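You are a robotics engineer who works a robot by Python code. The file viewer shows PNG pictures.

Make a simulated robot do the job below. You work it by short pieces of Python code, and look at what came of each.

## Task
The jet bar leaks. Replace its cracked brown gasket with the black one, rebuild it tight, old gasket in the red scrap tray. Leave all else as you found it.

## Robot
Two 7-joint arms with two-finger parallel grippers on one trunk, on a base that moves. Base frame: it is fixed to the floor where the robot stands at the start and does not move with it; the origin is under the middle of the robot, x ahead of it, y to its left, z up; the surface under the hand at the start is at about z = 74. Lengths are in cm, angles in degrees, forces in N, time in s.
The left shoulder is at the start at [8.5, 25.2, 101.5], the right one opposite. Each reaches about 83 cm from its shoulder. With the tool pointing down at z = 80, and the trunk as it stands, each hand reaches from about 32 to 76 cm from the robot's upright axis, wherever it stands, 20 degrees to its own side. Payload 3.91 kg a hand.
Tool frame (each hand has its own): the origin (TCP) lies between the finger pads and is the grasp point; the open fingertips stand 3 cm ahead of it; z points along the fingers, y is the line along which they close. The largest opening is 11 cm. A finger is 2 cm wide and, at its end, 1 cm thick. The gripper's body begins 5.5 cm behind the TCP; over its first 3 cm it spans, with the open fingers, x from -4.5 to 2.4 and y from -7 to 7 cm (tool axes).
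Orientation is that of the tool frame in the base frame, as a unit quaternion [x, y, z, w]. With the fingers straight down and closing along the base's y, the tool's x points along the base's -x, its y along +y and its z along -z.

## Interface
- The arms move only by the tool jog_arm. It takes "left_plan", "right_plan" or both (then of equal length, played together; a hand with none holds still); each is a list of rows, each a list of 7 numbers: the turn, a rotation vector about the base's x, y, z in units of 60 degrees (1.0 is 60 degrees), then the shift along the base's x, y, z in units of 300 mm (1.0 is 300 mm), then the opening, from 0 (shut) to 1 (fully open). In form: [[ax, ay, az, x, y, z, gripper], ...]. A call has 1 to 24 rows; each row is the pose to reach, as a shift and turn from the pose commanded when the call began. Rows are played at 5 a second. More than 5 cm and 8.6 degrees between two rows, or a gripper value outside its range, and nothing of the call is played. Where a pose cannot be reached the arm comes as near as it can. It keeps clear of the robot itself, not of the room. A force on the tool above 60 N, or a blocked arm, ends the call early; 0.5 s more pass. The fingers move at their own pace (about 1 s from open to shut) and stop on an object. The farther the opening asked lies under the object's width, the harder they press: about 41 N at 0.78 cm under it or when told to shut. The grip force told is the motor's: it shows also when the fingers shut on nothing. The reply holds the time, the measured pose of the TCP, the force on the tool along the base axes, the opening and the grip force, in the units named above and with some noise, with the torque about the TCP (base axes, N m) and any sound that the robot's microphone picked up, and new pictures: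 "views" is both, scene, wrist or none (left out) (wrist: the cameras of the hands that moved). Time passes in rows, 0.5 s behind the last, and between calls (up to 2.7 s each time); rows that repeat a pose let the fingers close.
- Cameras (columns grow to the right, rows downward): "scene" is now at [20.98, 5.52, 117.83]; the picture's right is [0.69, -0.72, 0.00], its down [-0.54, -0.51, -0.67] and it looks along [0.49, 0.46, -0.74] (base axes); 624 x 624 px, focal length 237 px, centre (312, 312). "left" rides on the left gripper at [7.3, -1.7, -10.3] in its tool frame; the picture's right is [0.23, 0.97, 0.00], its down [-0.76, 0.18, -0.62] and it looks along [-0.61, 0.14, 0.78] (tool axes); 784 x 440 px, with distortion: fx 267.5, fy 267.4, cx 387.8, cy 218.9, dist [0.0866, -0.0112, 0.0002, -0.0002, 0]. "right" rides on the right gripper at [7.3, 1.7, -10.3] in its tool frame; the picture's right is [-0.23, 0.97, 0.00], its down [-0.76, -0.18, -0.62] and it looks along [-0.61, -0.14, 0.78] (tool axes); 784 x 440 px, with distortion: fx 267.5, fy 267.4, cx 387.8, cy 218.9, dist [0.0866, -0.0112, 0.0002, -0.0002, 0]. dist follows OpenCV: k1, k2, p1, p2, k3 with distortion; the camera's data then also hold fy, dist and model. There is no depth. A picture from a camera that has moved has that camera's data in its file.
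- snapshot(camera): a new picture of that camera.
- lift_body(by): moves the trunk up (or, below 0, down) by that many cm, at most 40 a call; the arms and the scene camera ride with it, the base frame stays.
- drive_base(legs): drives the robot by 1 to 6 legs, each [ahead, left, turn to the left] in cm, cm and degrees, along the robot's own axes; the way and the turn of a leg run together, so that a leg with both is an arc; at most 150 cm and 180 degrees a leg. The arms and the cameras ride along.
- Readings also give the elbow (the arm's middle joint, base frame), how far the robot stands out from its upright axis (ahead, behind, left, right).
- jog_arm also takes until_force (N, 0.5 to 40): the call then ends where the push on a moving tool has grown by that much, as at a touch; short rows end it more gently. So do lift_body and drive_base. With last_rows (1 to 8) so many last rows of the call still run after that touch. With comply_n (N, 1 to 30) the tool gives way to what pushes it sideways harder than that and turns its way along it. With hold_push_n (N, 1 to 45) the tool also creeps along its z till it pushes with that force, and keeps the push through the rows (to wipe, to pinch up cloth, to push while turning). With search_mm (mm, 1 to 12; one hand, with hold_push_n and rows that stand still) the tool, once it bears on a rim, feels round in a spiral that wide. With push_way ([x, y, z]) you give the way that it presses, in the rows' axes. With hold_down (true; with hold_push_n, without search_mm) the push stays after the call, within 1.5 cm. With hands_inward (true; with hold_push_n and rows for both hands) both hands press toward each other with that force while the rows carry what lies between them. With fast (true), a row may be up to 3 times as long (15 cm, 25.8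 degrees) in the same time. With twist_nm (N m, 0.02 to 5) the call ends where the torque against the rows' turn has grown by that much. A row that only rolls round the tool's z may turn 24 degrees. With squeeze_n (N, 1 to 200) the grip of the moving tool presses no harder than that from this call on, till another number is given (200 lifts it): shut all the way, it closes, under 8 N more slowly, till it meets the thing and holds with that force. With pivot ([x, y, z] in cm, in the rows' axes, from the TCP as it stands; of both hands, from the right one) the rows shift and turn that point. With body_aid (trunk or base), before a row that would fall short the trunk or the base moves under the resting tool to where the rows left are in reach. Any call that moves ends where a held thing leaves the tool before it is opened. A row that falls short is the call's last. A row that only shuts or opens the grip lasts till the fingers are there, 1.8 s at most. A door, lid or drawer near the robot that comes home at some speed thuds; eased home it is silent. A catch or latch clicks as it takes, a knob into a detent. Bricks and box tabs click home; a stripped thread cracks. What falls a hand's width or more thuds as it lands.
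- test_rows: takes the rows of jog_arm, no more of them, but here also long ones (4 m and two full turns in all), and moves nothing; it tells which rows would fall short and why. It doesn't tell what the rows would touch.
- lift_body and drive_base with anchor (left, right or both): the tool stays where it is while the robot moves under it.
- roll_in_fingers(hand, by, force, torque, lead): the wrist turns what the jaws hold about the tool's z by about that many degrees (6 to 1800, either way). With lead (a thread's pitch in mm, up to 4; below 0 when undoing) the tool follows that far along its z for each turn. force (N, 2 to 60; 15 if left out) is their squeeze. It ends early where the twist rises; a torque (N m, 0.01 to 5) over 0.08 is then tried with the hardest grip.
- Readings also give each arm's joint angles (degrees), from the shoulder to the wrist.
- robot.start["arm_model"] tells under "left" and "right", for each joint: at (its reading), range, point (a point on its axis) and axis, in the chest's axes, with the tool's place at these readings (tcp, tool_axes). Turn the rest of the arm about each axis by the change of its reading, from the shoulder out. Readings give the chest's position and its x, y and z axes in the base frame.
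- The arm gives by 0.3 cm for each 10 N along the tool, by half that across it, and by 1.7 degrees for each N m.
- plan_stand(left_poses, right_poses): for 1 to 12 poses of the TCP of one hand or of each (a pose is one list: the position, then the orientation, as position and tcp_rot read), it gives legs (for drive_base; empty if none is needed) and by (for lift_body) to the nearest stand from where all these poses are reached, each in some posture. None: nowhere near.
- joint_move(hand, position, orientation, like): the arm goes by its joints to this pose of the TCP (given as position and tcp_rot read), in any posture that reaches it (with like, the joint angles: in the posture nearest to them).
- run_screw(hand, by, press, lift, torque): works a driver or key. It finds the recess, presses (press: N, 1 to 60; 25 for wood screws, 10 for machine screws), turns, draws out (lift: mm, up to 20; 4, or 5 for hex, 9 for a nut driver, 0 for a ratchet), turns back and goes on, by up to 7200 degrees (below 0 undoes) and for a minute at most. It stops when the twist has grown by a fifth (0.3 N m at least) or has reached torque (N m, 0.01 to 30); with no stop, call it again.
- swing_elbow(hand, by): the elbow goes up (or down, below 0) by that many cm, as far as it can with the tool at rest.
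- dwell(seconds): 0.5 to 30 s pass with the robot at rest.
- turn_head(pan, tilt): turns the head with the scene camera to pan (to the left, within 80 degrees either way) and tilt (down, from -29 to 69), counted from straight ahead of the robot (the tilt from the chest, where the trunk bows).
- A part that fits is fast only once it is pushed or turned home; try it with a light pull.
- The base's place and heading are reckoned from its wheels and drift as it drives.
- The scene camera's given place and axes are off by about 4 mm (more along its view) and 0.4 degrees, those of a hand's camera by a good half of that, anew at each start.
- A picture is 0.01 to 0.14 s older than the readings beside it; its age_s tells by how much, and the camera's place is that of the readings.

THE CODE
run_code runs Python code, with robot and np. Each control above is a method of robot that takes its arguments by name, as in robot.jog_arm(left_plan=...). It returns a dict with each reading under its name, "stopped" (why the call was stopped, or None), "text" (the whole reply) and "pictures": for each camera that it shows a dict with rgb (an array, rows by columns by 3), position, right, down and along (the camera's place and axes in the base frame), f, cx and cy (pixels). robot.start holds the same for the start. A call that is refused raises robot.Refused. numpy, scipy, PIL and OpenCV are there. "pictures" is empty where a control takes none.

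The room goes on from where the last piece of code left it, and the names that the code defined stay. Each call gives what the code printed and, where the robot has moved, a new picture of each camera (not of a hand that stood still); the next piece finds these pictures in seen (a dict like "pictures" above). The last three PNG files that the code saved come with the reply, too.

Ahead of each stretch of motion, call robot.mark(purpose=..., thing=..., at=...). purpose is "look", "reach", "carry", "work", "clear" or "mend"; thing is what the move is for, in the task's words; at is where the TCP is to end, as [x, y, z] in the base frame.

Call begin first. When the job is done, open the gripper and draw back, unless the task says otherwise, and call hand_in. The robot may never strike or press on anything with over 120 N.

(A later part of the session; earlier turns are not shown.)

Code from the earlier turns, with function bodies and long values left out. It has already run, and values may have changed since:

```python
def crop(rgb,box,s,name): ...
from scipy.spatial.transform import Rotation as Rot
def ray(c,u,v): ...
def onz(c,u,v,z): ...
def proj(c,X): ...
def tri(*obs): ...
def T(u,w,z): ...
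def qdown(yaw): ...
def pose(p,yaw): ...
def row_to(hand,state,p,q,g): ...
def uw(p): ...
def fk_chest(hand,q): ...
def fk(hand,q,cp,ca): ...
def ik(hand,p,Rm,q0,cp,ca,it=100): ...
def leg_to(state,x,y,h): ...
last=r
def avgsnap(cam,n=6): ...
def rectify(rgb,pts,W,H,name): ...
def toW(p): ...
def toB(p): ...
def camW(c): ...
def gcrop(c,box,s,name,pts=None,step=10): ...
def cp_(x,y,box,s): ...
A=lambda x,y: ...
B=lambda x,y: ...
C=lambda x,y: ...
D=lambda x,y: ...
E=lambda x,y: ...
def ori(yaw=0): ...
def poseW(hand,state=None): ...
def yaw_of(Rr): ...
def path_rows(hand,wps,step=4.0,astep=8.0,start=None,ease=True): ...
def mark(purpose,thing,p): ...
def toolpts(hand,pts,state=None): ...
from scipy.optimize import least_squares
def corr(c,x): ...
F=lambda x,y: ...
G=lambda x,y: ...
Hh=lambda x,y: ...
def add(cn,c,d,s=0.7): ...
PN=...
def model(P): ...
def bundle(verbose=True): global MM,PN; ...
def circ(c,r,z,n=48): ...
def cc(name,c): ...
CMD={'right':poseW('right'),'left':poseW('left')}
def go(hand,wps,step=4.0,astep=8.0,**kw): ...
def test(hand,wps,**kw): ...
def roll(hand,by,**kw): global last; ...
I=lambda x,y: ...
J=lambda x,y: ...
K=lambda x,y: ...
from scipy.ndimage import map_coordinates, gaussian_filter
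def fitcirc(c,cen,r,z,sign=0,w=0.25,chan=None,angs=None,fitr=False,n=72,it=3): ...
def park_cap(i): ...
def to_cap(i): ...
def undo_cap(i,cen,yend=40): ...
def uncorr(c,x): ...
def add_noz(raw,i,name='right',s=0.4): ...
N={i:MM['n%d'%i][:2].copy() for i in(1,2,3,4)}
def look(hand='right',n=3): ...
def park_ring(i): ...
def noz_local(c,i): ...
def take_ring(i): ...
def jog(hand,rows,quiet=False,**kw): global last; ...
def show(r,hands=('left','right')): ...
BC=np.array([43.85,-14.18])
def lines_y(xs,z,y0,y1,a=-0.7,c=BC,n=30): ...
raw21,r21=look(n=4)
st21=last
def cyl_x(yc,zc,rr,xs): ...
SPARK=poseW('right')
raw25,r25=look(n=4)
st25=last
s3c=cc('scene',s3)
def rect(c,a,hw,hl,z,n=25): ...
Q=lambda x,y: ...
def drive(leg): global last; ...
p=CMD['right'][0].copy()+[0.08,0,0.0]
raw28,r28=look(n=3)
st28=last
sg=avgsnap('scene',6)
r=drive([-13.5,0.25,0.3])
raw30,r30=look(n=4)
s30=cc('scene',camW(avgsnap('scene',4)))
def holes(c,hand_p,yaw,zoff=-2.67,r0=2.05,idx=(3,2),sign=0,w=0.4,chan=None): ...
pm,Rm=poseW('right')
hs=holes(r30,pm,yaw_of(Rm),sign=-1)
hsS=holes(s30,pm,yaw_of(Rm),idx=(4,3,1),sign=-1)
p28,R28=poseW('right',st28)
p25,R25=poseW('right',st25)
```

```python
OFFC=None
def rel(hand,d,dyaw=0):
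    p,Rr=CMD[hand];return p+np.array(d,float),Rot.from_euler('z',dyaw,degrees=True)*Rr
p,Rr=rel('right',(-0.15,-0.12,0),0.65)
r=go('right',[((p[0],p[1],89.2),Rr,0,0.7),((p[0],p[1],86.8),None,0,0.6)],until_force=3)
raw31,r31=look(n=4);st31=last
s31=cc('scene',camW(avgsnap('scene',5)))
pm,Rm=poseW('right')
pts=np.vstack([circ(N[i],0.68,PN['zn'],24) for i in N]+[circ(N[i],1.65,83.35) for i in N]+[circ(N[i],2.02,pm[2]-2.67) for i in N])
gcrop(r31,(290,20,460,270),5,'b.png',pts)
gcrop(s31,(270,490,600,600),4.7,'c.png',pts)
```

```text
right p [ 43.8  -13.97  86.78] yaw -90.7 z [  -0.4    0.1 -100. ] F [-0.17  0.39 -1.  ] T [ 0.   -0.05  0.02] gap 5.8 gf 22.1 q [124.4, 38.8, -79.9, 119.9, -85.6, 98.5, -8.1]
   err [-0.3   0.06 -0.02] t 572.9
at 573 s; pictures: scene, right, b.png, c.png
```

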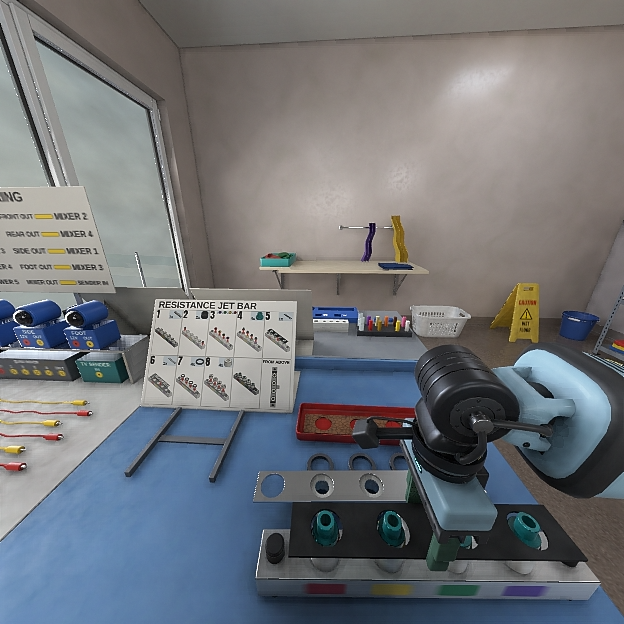

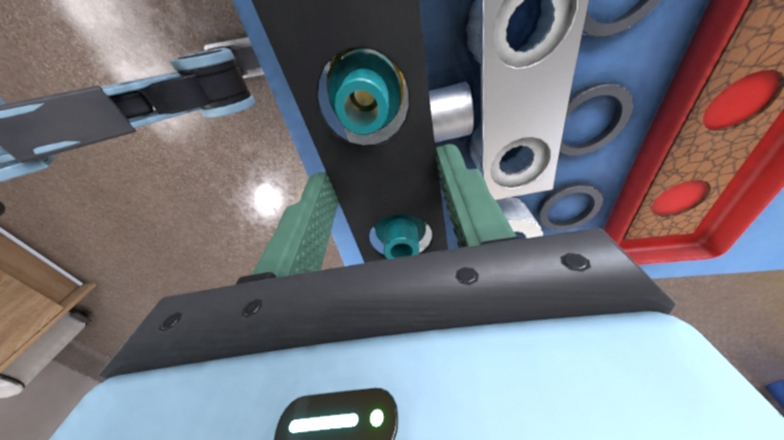

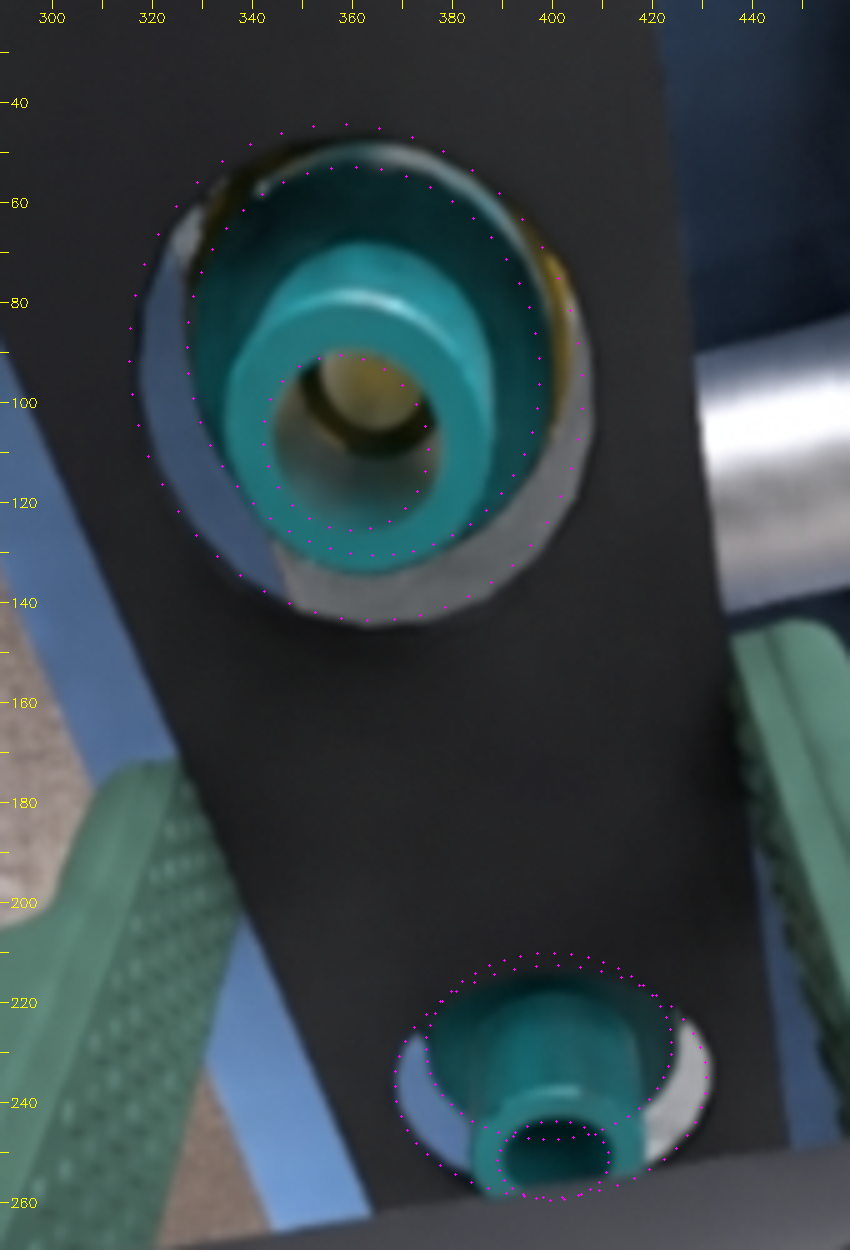

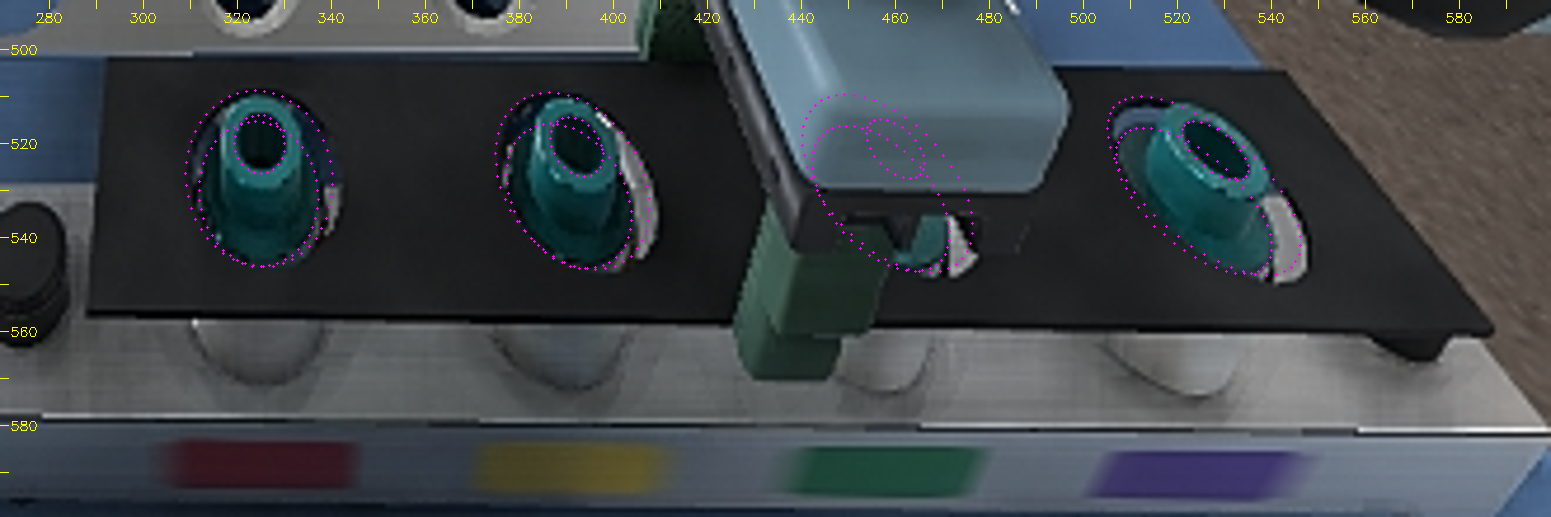

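```python
zt_=pm[2]-2.67
print('hand hole3',fitcirc(r31,N[3],2.0,zt_,-1,w=0.25,fitr=True),'hole2',fitcirc(r31,N[2],2.0,zt_,-1,w=0.2,angs=np.r_[-40:41:5,140:221:5]))
print('hand noz3 outer',fitcirc(r31,N[3],1.07,PN['zn'],0,w=0.2,fitr=True,chan=(0,1,0)),'inner',fitcirc(r31,N[3],0.68,PN['zn'],1,w=0.15,chan=(-1,1,0)),'flange',fitcirc(r31,N[3],1.66,83.35,-1,w=0.2,fitr=True,chan=(-2,1,1)),'noz2',fitcirc(r31,N[2],0.68,PN['zn'],1,w=0.15))
for i in(4,3,1): print('scene',i,fitcirc(s31,N[i],0.68,PN['zn'],1,w=0.25))
# gasket outline in the scene picture
def edge_x(c,x0,z,ys,w=0.5,sign=0,chan=None):
    im=c['rgb'].astype(float);im=im.mean(2) if chan is None else im@np.array(chan,float);im=gaussian_filter(im,0.7);o=[]
    for y in ys:
        xs=x0(y)+np.linspace(-w,w,81);uv=proj(c,np.c_[xs,np.full(81,y),np.full(81,z)])
        g=np.gradient(map_coordinates(im,[uv[:,1],uv[:,0]],order=3,prefilter=False));g=np.abs(g) if sign==0 else g*sign
        o.append(xs[np.argmax(g)])
    o=np.array(o);s=least_squares(lambda k:k[0]+k[1]*(ys+14.17)-o,[o.mean(),0],loss='cauchy',f_scale=0.03).x
    return round(s[0],3),round(-np.degrees(s[1]),2),round(float(np.median(np.abs(s[0]+s[1]*(ys+14.17)-o))),3)
ys=np.r_[-30:-19:0.5,-10:3:0.5]
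print('gasket front',edge_x(s31,lambda y:40.93+0.011*(y+14),zt_-0.33,ys,sign=-1),'back',edge_x(s31,lambda y:46.73+0.011*(y+14),zt_,np.r_[-30:-25:0.5,-10:3:0.5],sign=1))
print('bar front',edge_x(s31,lambda y:41.2+0.011*(y+14),78.4,np.r_[-34:7:0.5],sign=1,w=0.3))
print('s3 bar front',edge_x(s3c,lambda y:41.2+0.011*(y+14),78.4,np.r_[-35:-32.5:0.25,4:7:0.25],sign=1,w=0.3))
```

```text
hand hole3 (array([43.94, -9.96]), 2.004, 0.013, 72) hole2 (array([ 43.83, -18.38]), 2.0, 0.012, 34)
hand noz3 outer (array([43.96, -9.87]), 1.035, 0.02, 68) inner (array([43.97, -9.88]), 0.68, 0.015, 72) flange (array([44.01, -9.81]), 1.694, 0.019, 63) noz2 (array([ 43.85, -18.42]), 0.68, 0.008, 58)
scene 4 (array([44.03, -1.34]), 0.68, 0.012, 72)
scene 3 (array([43.92, -9.91]), 0.68, 0.013, 67)
scene 1 (array([ 43.71, -27.09]), 0.68, 0.013, 72)
gasket front (np.float64(40.848), np.float64(-0.84), 0.012) back (np.float64(46.772), np.float64(-1.1), 0.041)
bar front (np.float64(41.214), np.float64(-0.64), 0.02)
s3 bar front (np.float64(41.198), np.float64(-0.66), 0.004)
at 573 s; pictures: none, as the robot has not moved
```

```python
p,Rr=rel('right',(0.04,0.1,0),0.15)
r=go('right',[((p[0],p[1],86.2),Rr,0,0.3),((p[0],p[1],84.1),None,0,0.15)],until_force=2)
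raw32,r32=look(n=4);st32=last
s32=cc('scene',camW(avgsnap('scene',5)))
gcrop(r32,(290,20,460,270),4,'b.png')
gcrop(s32,(270,490,600,600),4.7,'c.png')
```

```text
right p [ 43.92 -13.87  84.19] yaw -90.7 z [  -0.2    0.  -100. ] F [-0.43  0.82 -1.  ] T [-0.01  0.03  0.04] gap 5.8 gf 22.4 q [121.6, 38.7, -81.6, 120.2, -89.3, 96.6, -8.2]
   err [-0.23  0.06  0.09] t 576.6
at 577 s; pictures: scene, right, b.png, c.png
```

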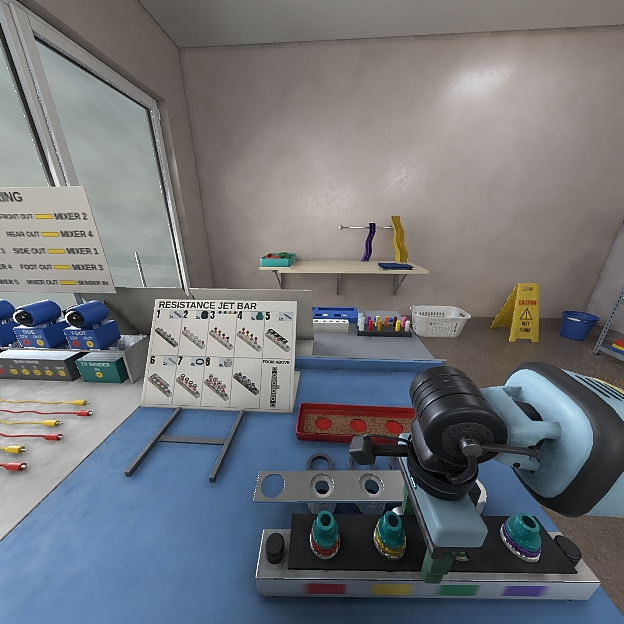

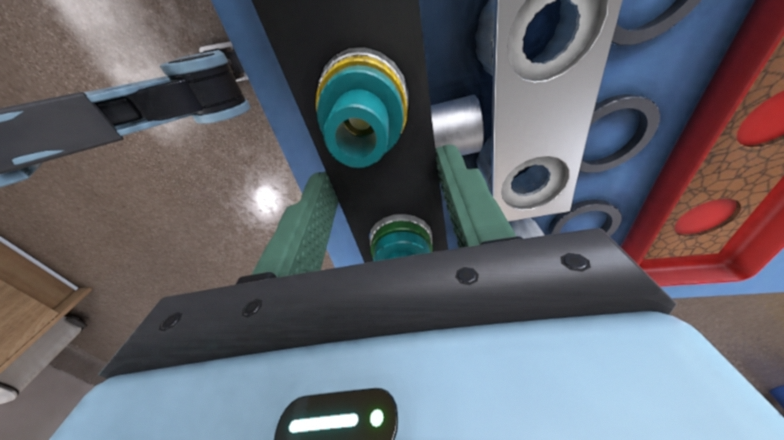

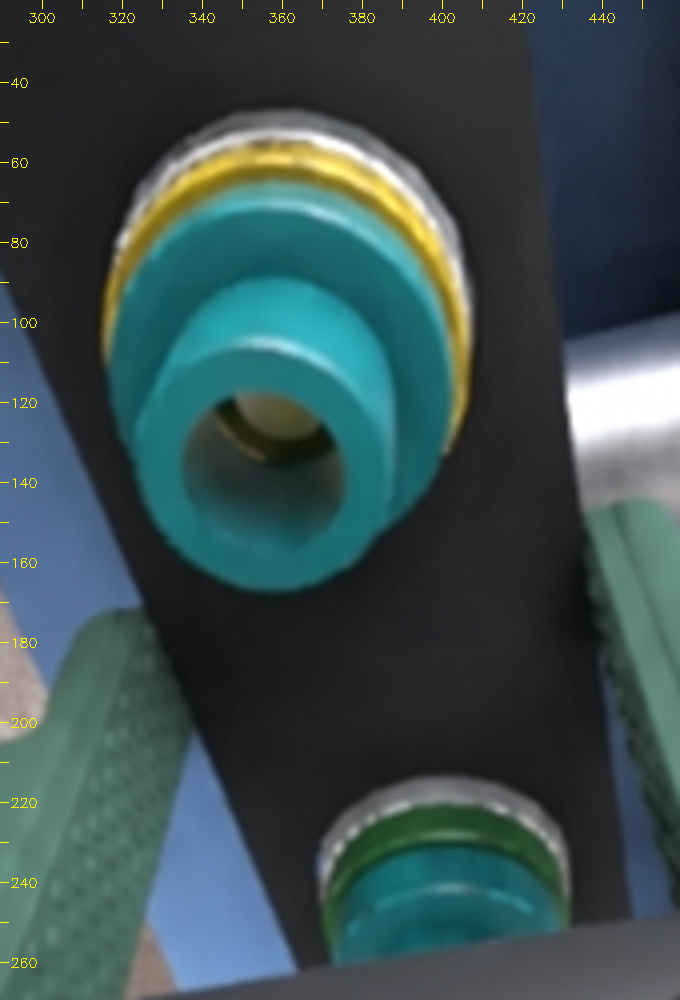

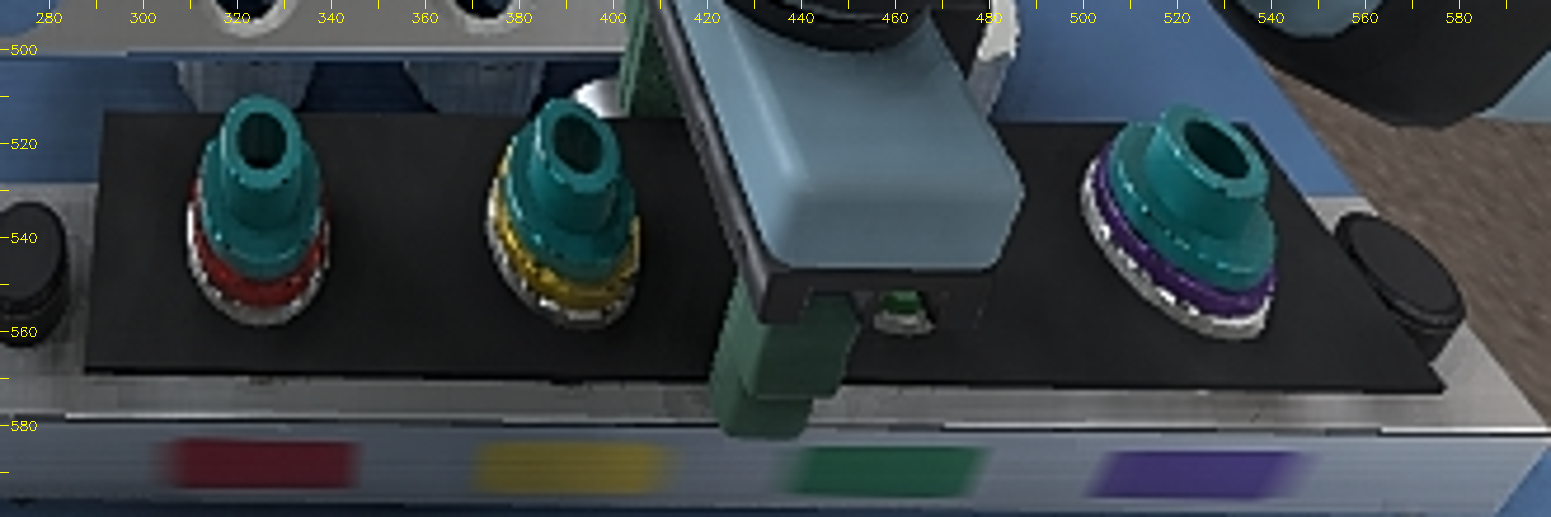

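```python
p,Rr=CMD['right']
r=go('right',[((p[0]-0.03,p[1],82.3),Rr,0,0.3),((p[0]-0.03,p[1],81.1),None,0,0.15)],until_force=4)
```

```text
STOPPED stopped in row 15 (right hand): the force on the tool changed by as much as was asked; the commanded pose now lies on the row's line, as far along as the tool got
right p [ 43.87 -13.79  81.44] yaw -90.7 z [  -0.2   -0.2 -100. ] F [0.3  0.21 0.1 ] T [-0.13 -0.02  0.05] gap 5.8 gf 22.3 q [118.8, 38.9, -83.3, 120.4, -92.9, 94.8, -8.4]
   err [-0.25  0.14  0.  ] t 580.1
at 580 s; pictures: scene, right
```

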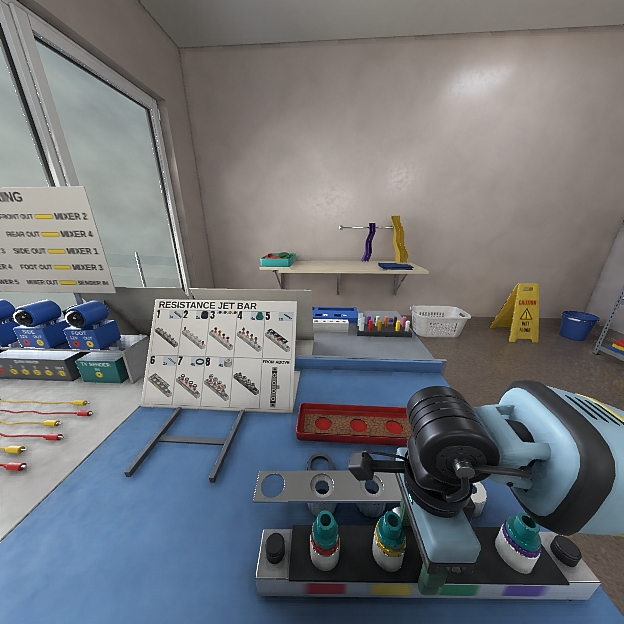

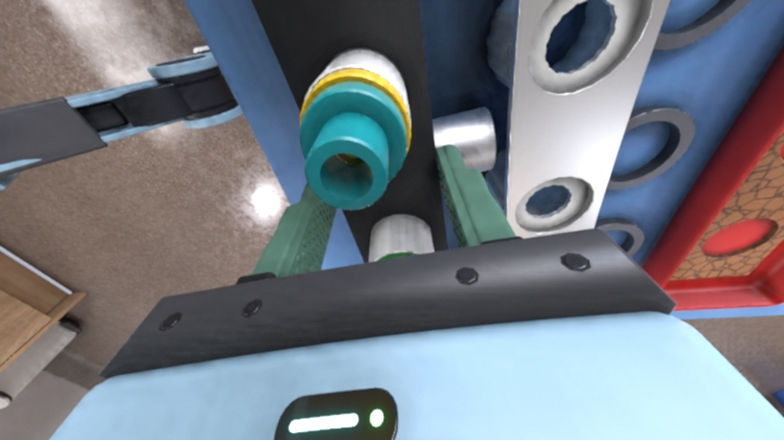

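```python
pm,Rm=poseW('right');CMD['right']=(pm+[0.02,-0.08,0],ori(-90.55))
p=CMD['right'][0];SP2=SPARK[0][:2]
mark("reach","steel strip of the jet bar",(*SP2,80.85))
r=go('right',[(p,None,6.3),(p,None,6.9),(p+[0,0,1.5],None,7),(p+[0,0,5],None,7),((45.5,-12.5,89.8),None,7),((50.5,-8,89.3),ori(-90),7),((*SP2,86),None,7),((*SP2,82.2),None,6.8,1.9)])
raw33,r33=look(n=4);st33=last
zS=78.4
for y in (-1.3,-9.9): print(fitcirc(r33,(53.1,y),2.05,zS,0,w=0.3,fitr=True))
ys=np.arange(-12,4,0.5)
def edge_x(c,x0,z,ys,w=0.5,sign=0,chan=None,yref=-14.17):
    im=c['rgb'].astype(float);im=im.mean(2) if chan is None else im@np.array(chan,float);im=gaussian_filter(im,0.7);o=[]
    for y in ys:
        xs=x0(y)+np.linspace(-w,w,81);uv=proj(c,np.c_[xs,np.full(81,y),np.full(81,z)])
        g=np.gradient(map_coordinates(im,[uv[:,1],uv[:,0]],order=3,prefilter=False,mode='nearest'));g=np.abs(g) if sign==0 else g*sign
        o.append(xs[np.argmax(g)])
    o=np.array(o);s=least_squares(lambda k:k[0]+k[1]*(ys-yref)-o,[np.median(o),0],loss='cauchy',f_scale=0.03).x
    return float(round(s[0],3)),float(round(-np.degrees(s[1]),2)),round(float(np.median(np.abs(s[0]+s[1]*(ys-yref)-o))),3)
print(edge_x(r33,lambda y:50.55,zS,np.arange(-12,2,0.4),yref=-5.6),edge_x(r33,lambda y:55.7,zS,np.arange(-12,2,0.4),yref=-5.6))
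gcrop(r33,(270,0,520,280),4,'a.png',np.vstack([lines_y((-2.58,2.58),zS,-10,10,a=0,c=SP2),circ((53.12,-1.3),2.05,zS),circ((53.12,-9.88),2.05,zS)]))
s33=cc('scene',camW(avgsnap('scene',4)));gcrop(s33,(240,490,624,615),4,'b.png')
```

```text
right p [53.22 -5.56 82.31] yaw -89.8 z [  -0.5   -0.3 -100. ] F [-0.04  0.98  0.5 ] T [ 0.05 -0.03 -0.02] gap 6.85 gf 0.0 q [120.9, 19.9, -84.1, 91.8, -93.6, 94.8, -18.8]
   err [ 0.1  -0.01  0.11] t 583.4
(array([53.13, -1.43]), 2.093, 0.015, 71)
(array([53.16, -9.93]), 2.01, 0.016, 60)
(50.509, -0.26, 0.004) (55.721, -0.12, 0.008)
at 583 s; pictures: scene, right, a.png, b.png
```

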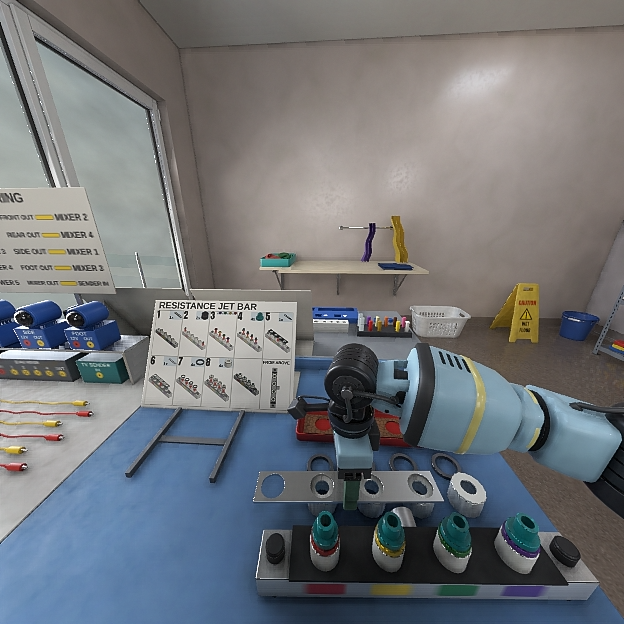

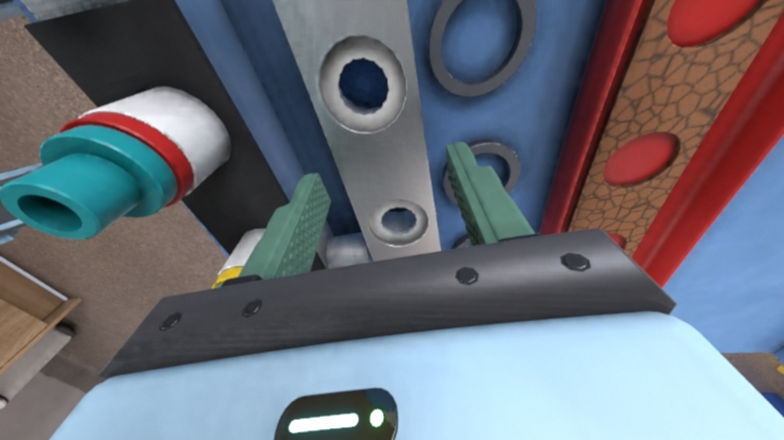

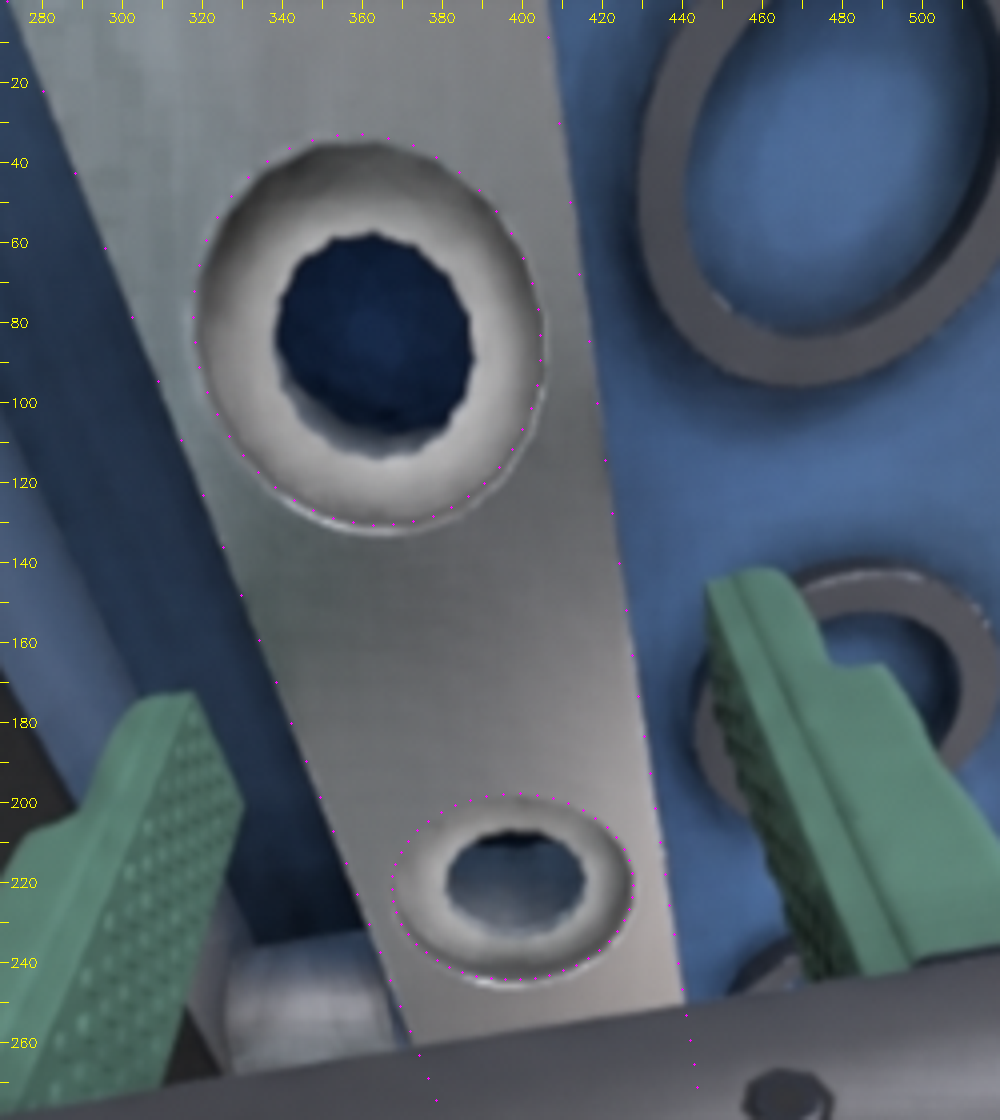

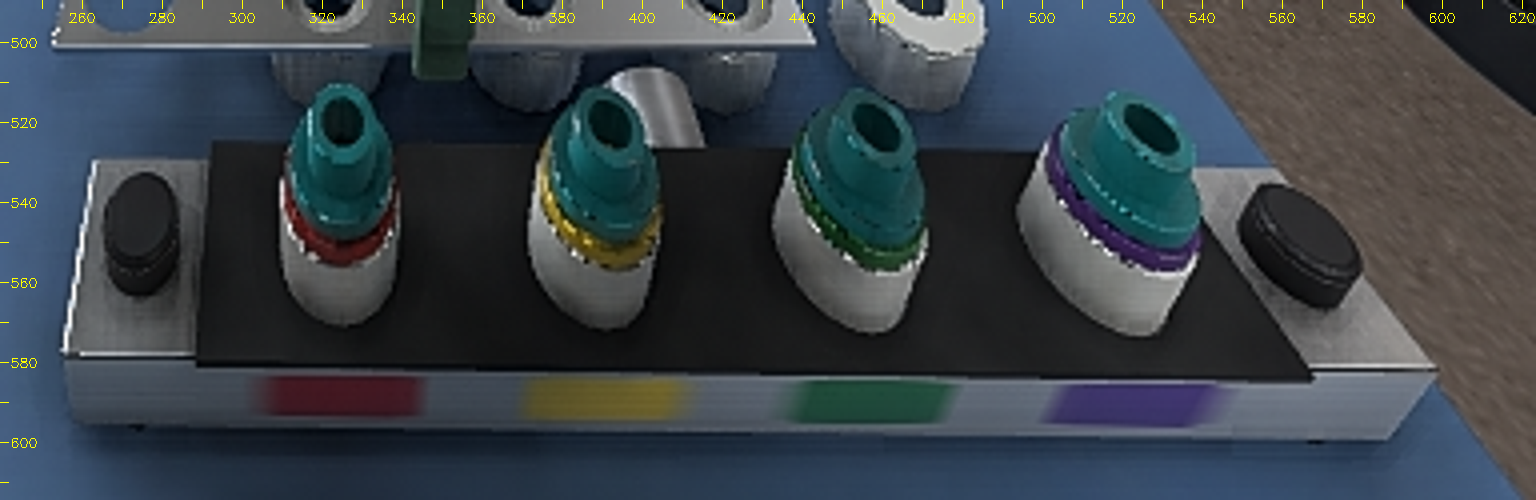

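```python
p,Rr=rel('right',(-0.07,-0.1,0),-0.3);p[2]=80.78
r=go('right',[(p,Rr,6.0,0.5),(p,None,5.6),(p,None,0),(p,None,0),(p,None,0)],squeeze_n=35)
raw34,r34=look(n=3);st34=last
mark("carry","steel strip of the jet bar",(*BC,81.95))
if 5.0<r['right_finger_gap']<5.35:
    r=go('right',[(p+[0,0,1],None,0,0.5),(p+[0,0,4.5],None,0,1.8),((52,-6.8,89),None,0,2),((49,-9.5,90.4),ori(-90.4),0,2.5),((45,-13.2,90.4),ori(-90.6),0,2.5),((43.9,-14.17,89.8),None,0,1)])
    raw35,r35=look(n=4);st35=last;s35=cc('scene',camW(avgsnap('scene',4)))
    pm,Rm=poseW('right')
    print(holes(r35,pm,yaw_of(Rm),zoff=-2.5,sign=0,w=0.3));print(holes(r21,*[(x if i==0 else yaw_of(x)) for i,x in enumerate(poseW('right',st21))],zoff=-2.6,sign=0,w=0.3))
    gcrop(r35,(280,0,520,270),4,'a.png',np.vstack([circ(N[i],0.68,PN['zn'],24) for i in N]+[circ(N[i],2.07,pm[2]-2.5) for i in N]))
    gcrop(s35,(270,470,600,600),4.7,'b.png',np.vstack([circ(N[i],2.07,pm[2]-2.5) for i in N]))
```

```text
right p [53.1  -5.72 80.75] yaw -90.4 z [  -0.6   -0.1 -100. ] F [-0.63  0.03 -0.7 ] T [-0.    0.05  0.01] gap 5.16 gf 32.7 q [119.5, 20.3, -84.8, 92.2, -94.9, 93.7, -18.3]
  > right_mean force: [-0.12, -0.09, 0.0]
   err [ 0.06 -0.07 -0.03] t 585.6
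right p [ 43.84 -14.17  89.96] yaw -90.4 z [  -0.2    0.  -100. ] F [-0.85 -0.52 -4.6 ] T [-0.01  0.01 -0.01] gap 5.16 gf 32.6 q [130.4, 38.7, -80.8, 118.7, -80.4, 98.9, -8.8]
   err [-0.06 -0.    0.16] t 588.8
{3: (array([43.75, -9.57]), 1.969, 0.021, 71), 2: (array([ 43.63, -18.28]), 2.092, 0.034, 57)}
{3: (array([43.96, -9.83]), 1.954, 0.016, 72), 2: (array([ 43.84, -18.25]), 1.876, 0.035, 62)}
at 589 s; pictures: scene, right, a.png, b.png
```

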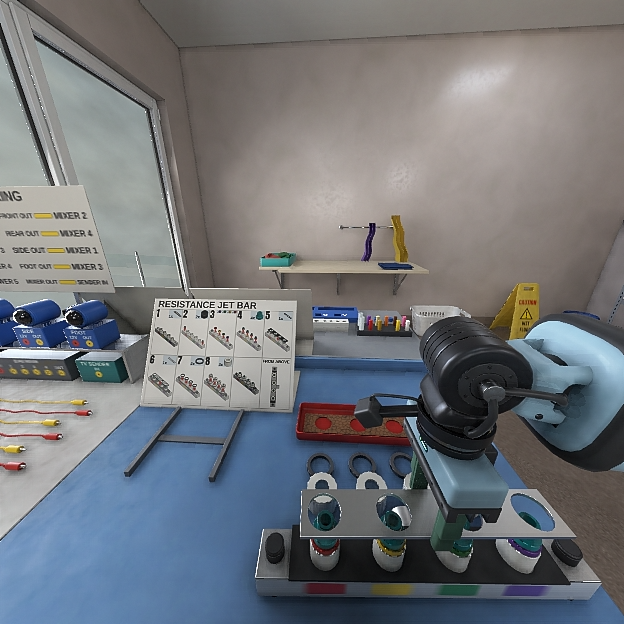

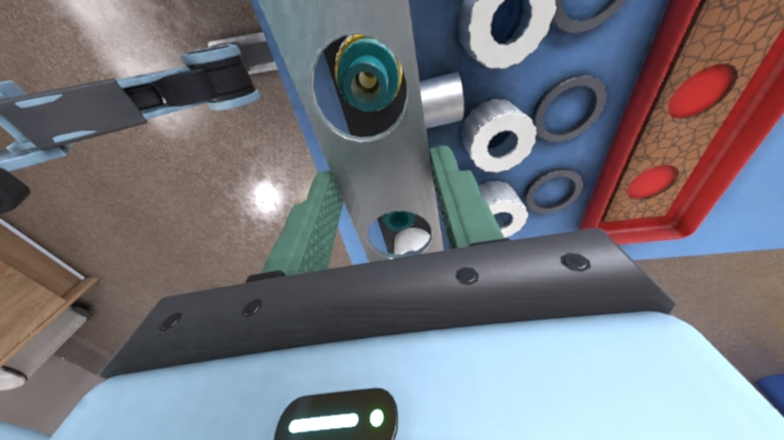

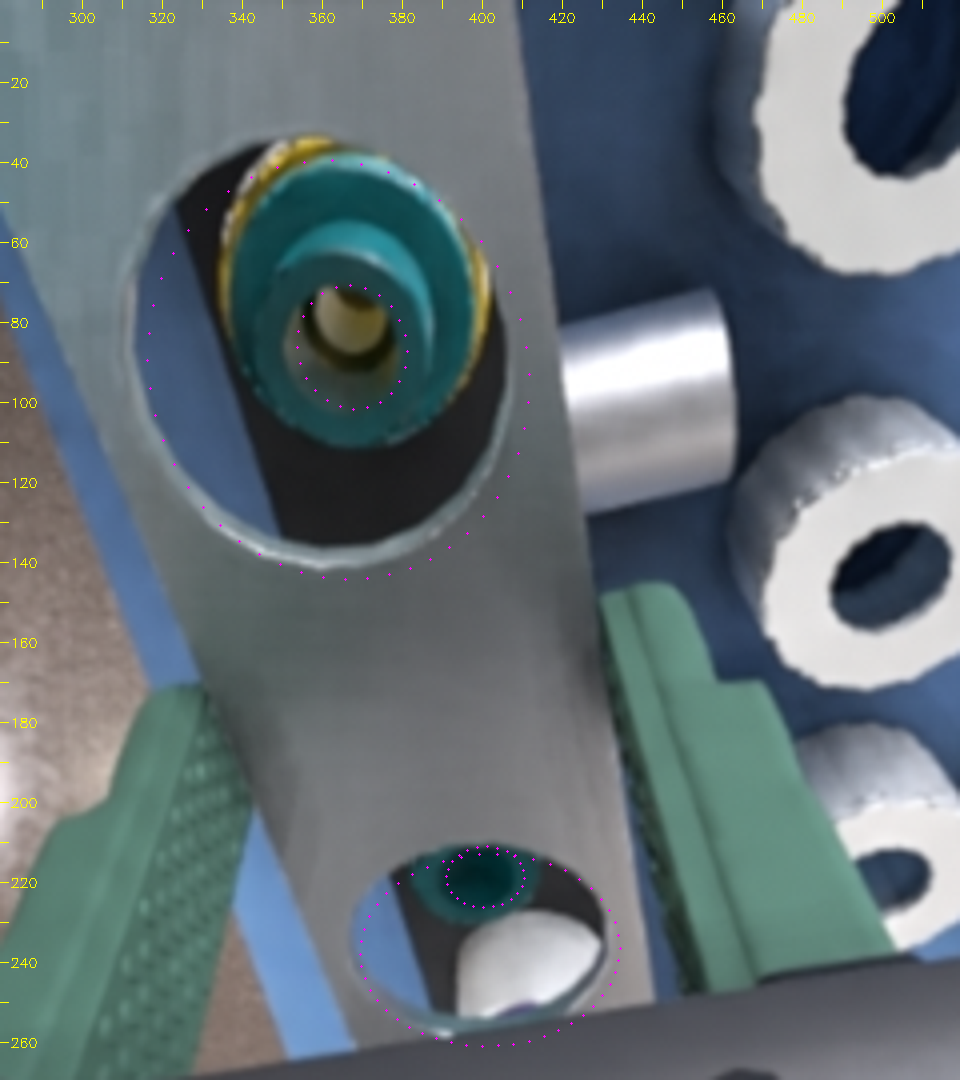

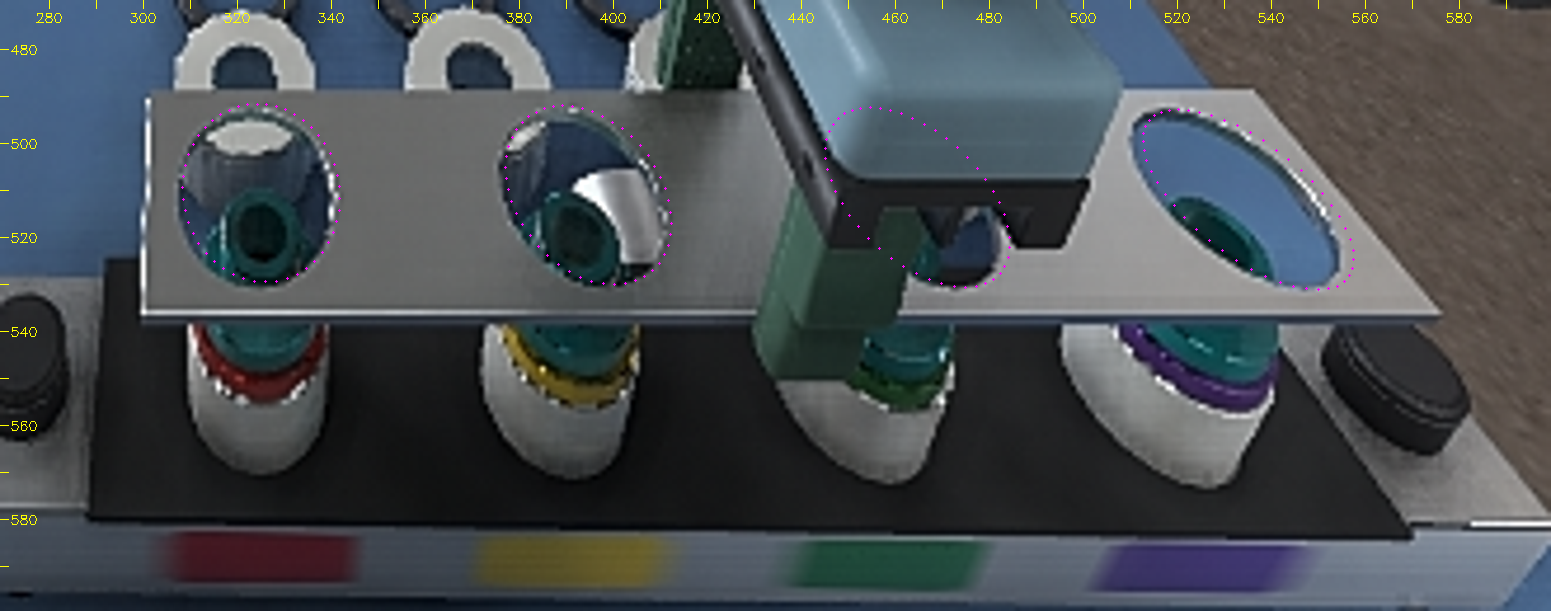

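```python
p,Rr=rel('right',(0.05,-0.16,0),-0.15)
r=go('right',[((p[0],p[1],88.8),Rr,0,0.5),((p[0],p[1],86.7),None,0,0.55)],until_force=3)
raw36,r36=look(n=4);st36=last
s36=cc('scene',camW(avgsnap('scene',5)))
pm,Rm=poseW('right');zt_=pm[2]-2.45
print('hand hole3',fitcirc(r36,N[3],2.05,zt_,0,w=0.25,fitr=True))
print('hand noz3 outer',fitcirc(r36,N[3],1.04,PN['zn'],0,w=0.2,fitr=True,chan=(0,1,0)),'inner',fitcirc(r36,N[3],0.68,PN['zn'],1,w=0.2,chan=(-1,1,0)),'noz2',fitcirc(r36,N[2],0.68,PN['zn'],1,w=0.2))
print('edges',edge_x(r36,lambda y:41.25+0.011*(y+14),zt_,np.r_[-21:-17.5:0.3,-12.5:-7:0.3],w=0.4),edge_x(r36,lambda y:46.43+0.011*(y+14),zt_,np.r_[-21:-17.5:0.3,-12.5:-7:0.3],w=0.4))
for i in(4,3,1): print('scene',i,fitcirc(s36,N[i],0.68,PN['zn'],1,w=0.25))
print('strip front',edge_x(s36,lambda y:41.15+0.011*(y+14),zt_,np.r_[-29:-19:0.5,-10:1:0.5],sign=1,w=.35),'back',edge_x(s36,lambda y:46.43+0.011*(y+14),zt_,np.r_[-29:-25:0.5,-10:1:0.5],sign=-1))
pts=np.vstack([circ(N[i],0.68,PN['zn'],24) for i in N]+[circ(N[i],2.07,zt_) for i in N])
gcrop(r36,(290,20,460,270),5,'b.png',pts)
gcrop(s36,(270,490,600,600),4.7,'c.png',pts)
```

```text
right p [ 43.93 -14.27  86.65] yaw -90.3 z [   0.    0. -100.] F [ 0.33  0.3  -4.7 ] T [ 0.02 -0.01 -0.01] gap 5.16 gf 32.6 q [127.1, 39.5, -82.6, 120.0, -84.5, 96.7, -9.0]
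   err [-0.02  0.06 -0.05] t 590.8
hand hole3 (array([43.86, -9.76]), 1.943, 0.024, 71)
hand noz3 outer (array([43.88, -9.88]), 1.056, 0.011, 68) inner (array([43.89, -9.85]), 0.68, 0.01, 69) noz2 (array([ 43.76, -18.31]), 0.68, 0.011, 72)
edges (41.258, 0.16, 0.009) (46.418, -0.31, 0.019)
scene 4 (array([44.04, -1.33]), 0.68, 0.012, 72)
scene 3 (array([43.93, -9.93]), 0.68, 0.011, 62)
scene 1 (array([ 43.72, -27.1 ]), 0.68, 0.013, 72)
strip front (41.244, -0.19, 0.005) back (46.482, -0.24, 0.007)
at 591 s; pictures: scene, right, b.png, c.png
```

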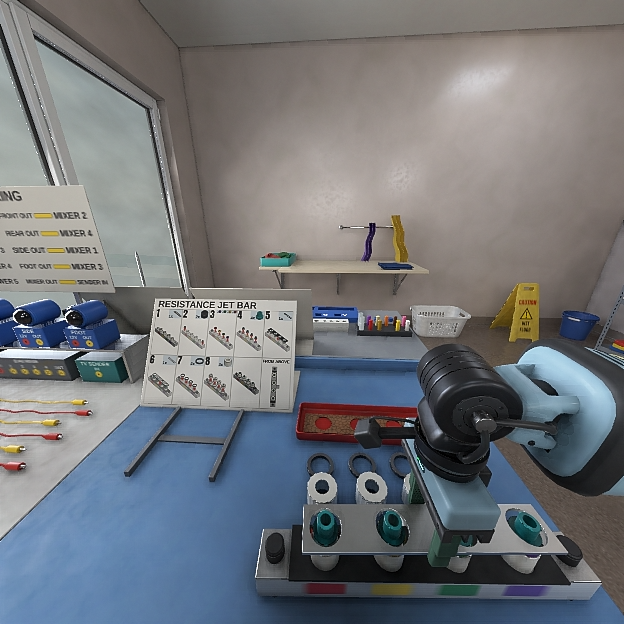

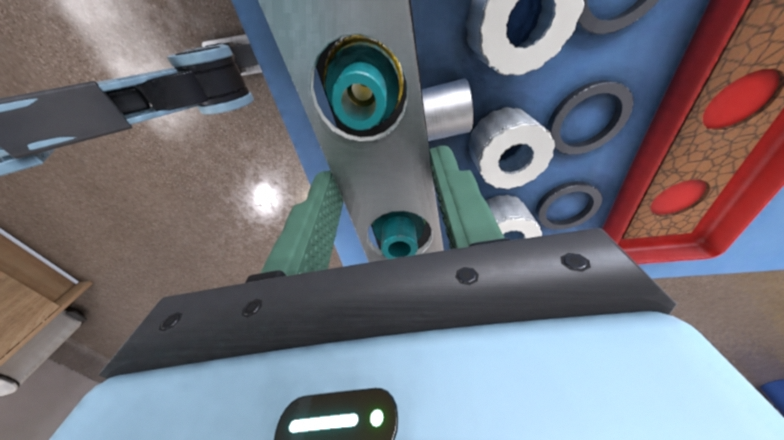

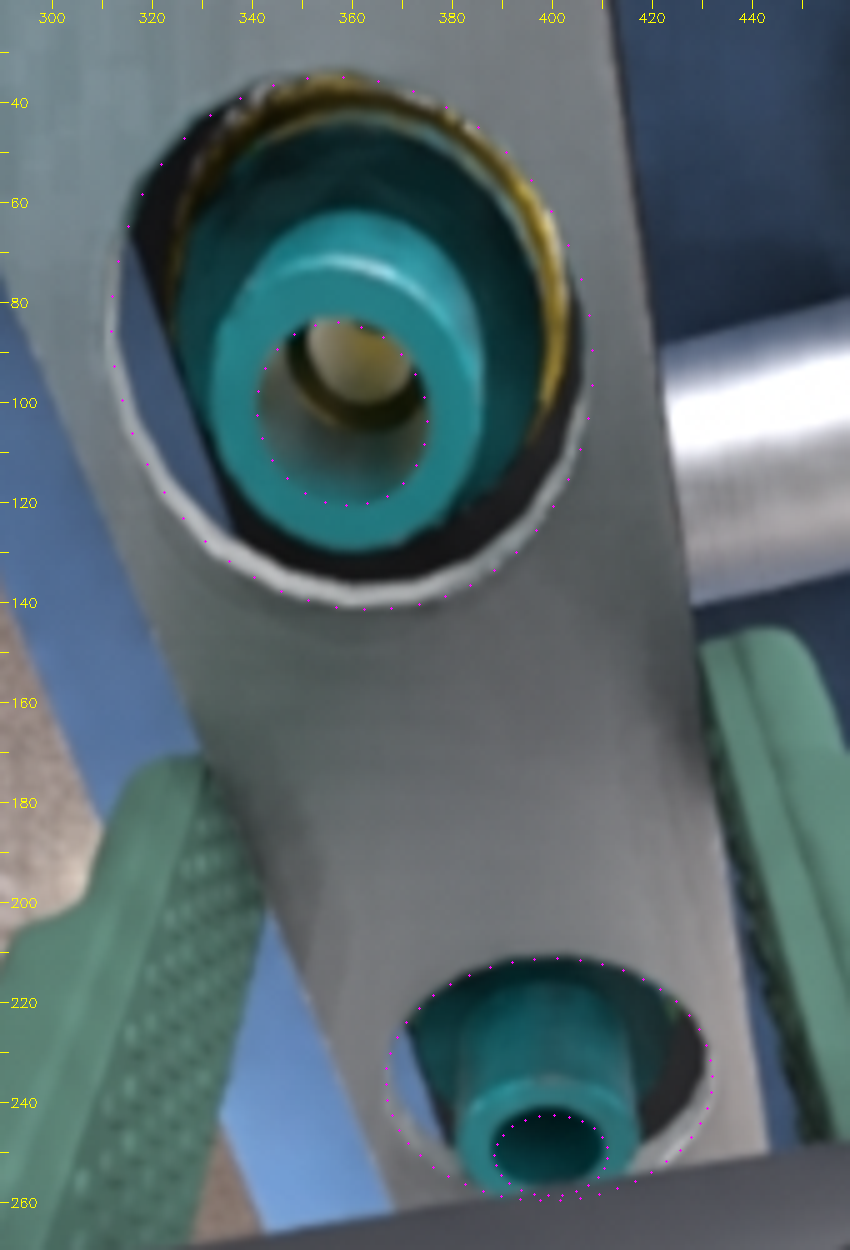

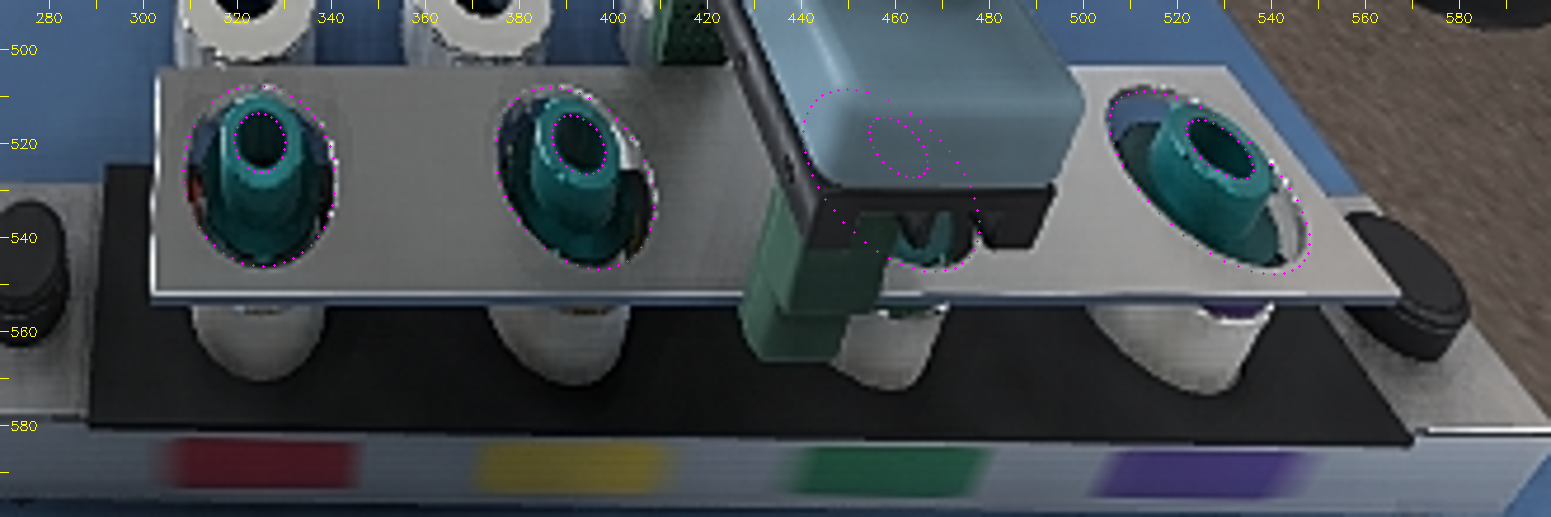

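```python
p,Rr=rel('right',(0.03,0.0,0),-0.5)
r=go('right',[((p[0],p[1],86.2),Rr,0,0.25),((p[0],p[1],84.0),None,0,0.15)],until_force=3)
if not r['stopped']:
    r=go('right',[((p[0],p[1],82.6),Rr,0,0.3),((p[0],p[1],81.3),None,0,0.15)],until_force=6)
raw37,r37=look(n=3);st37=last
s37=cc('scene',camW(avgsnap('scene',4)));gcrop(s37,(240,490,624,615),4,'b.png')
```

```text
STOPPED stopped in row 15 (right hand): the force on the tool changed by as much as was asked; the commanded pose now lies on the row's line, as far along as the tool got
right p [ 43.95 -14.28  84.83] yaw -91.3 z [  -0.4   -0.1 -100. ] F [ 0.5  -0.09 -3.2 ] T [-0.05  0.03 -0.02] gap 5.16 gf 32.3 q [125.0, 39.6, -83.8, 120.2, -87.0, 95.4, -8.2]
   err [-0.03  0.05  0.  ] t 594.4
at 594 s; pictures: scene, right, b.png
```

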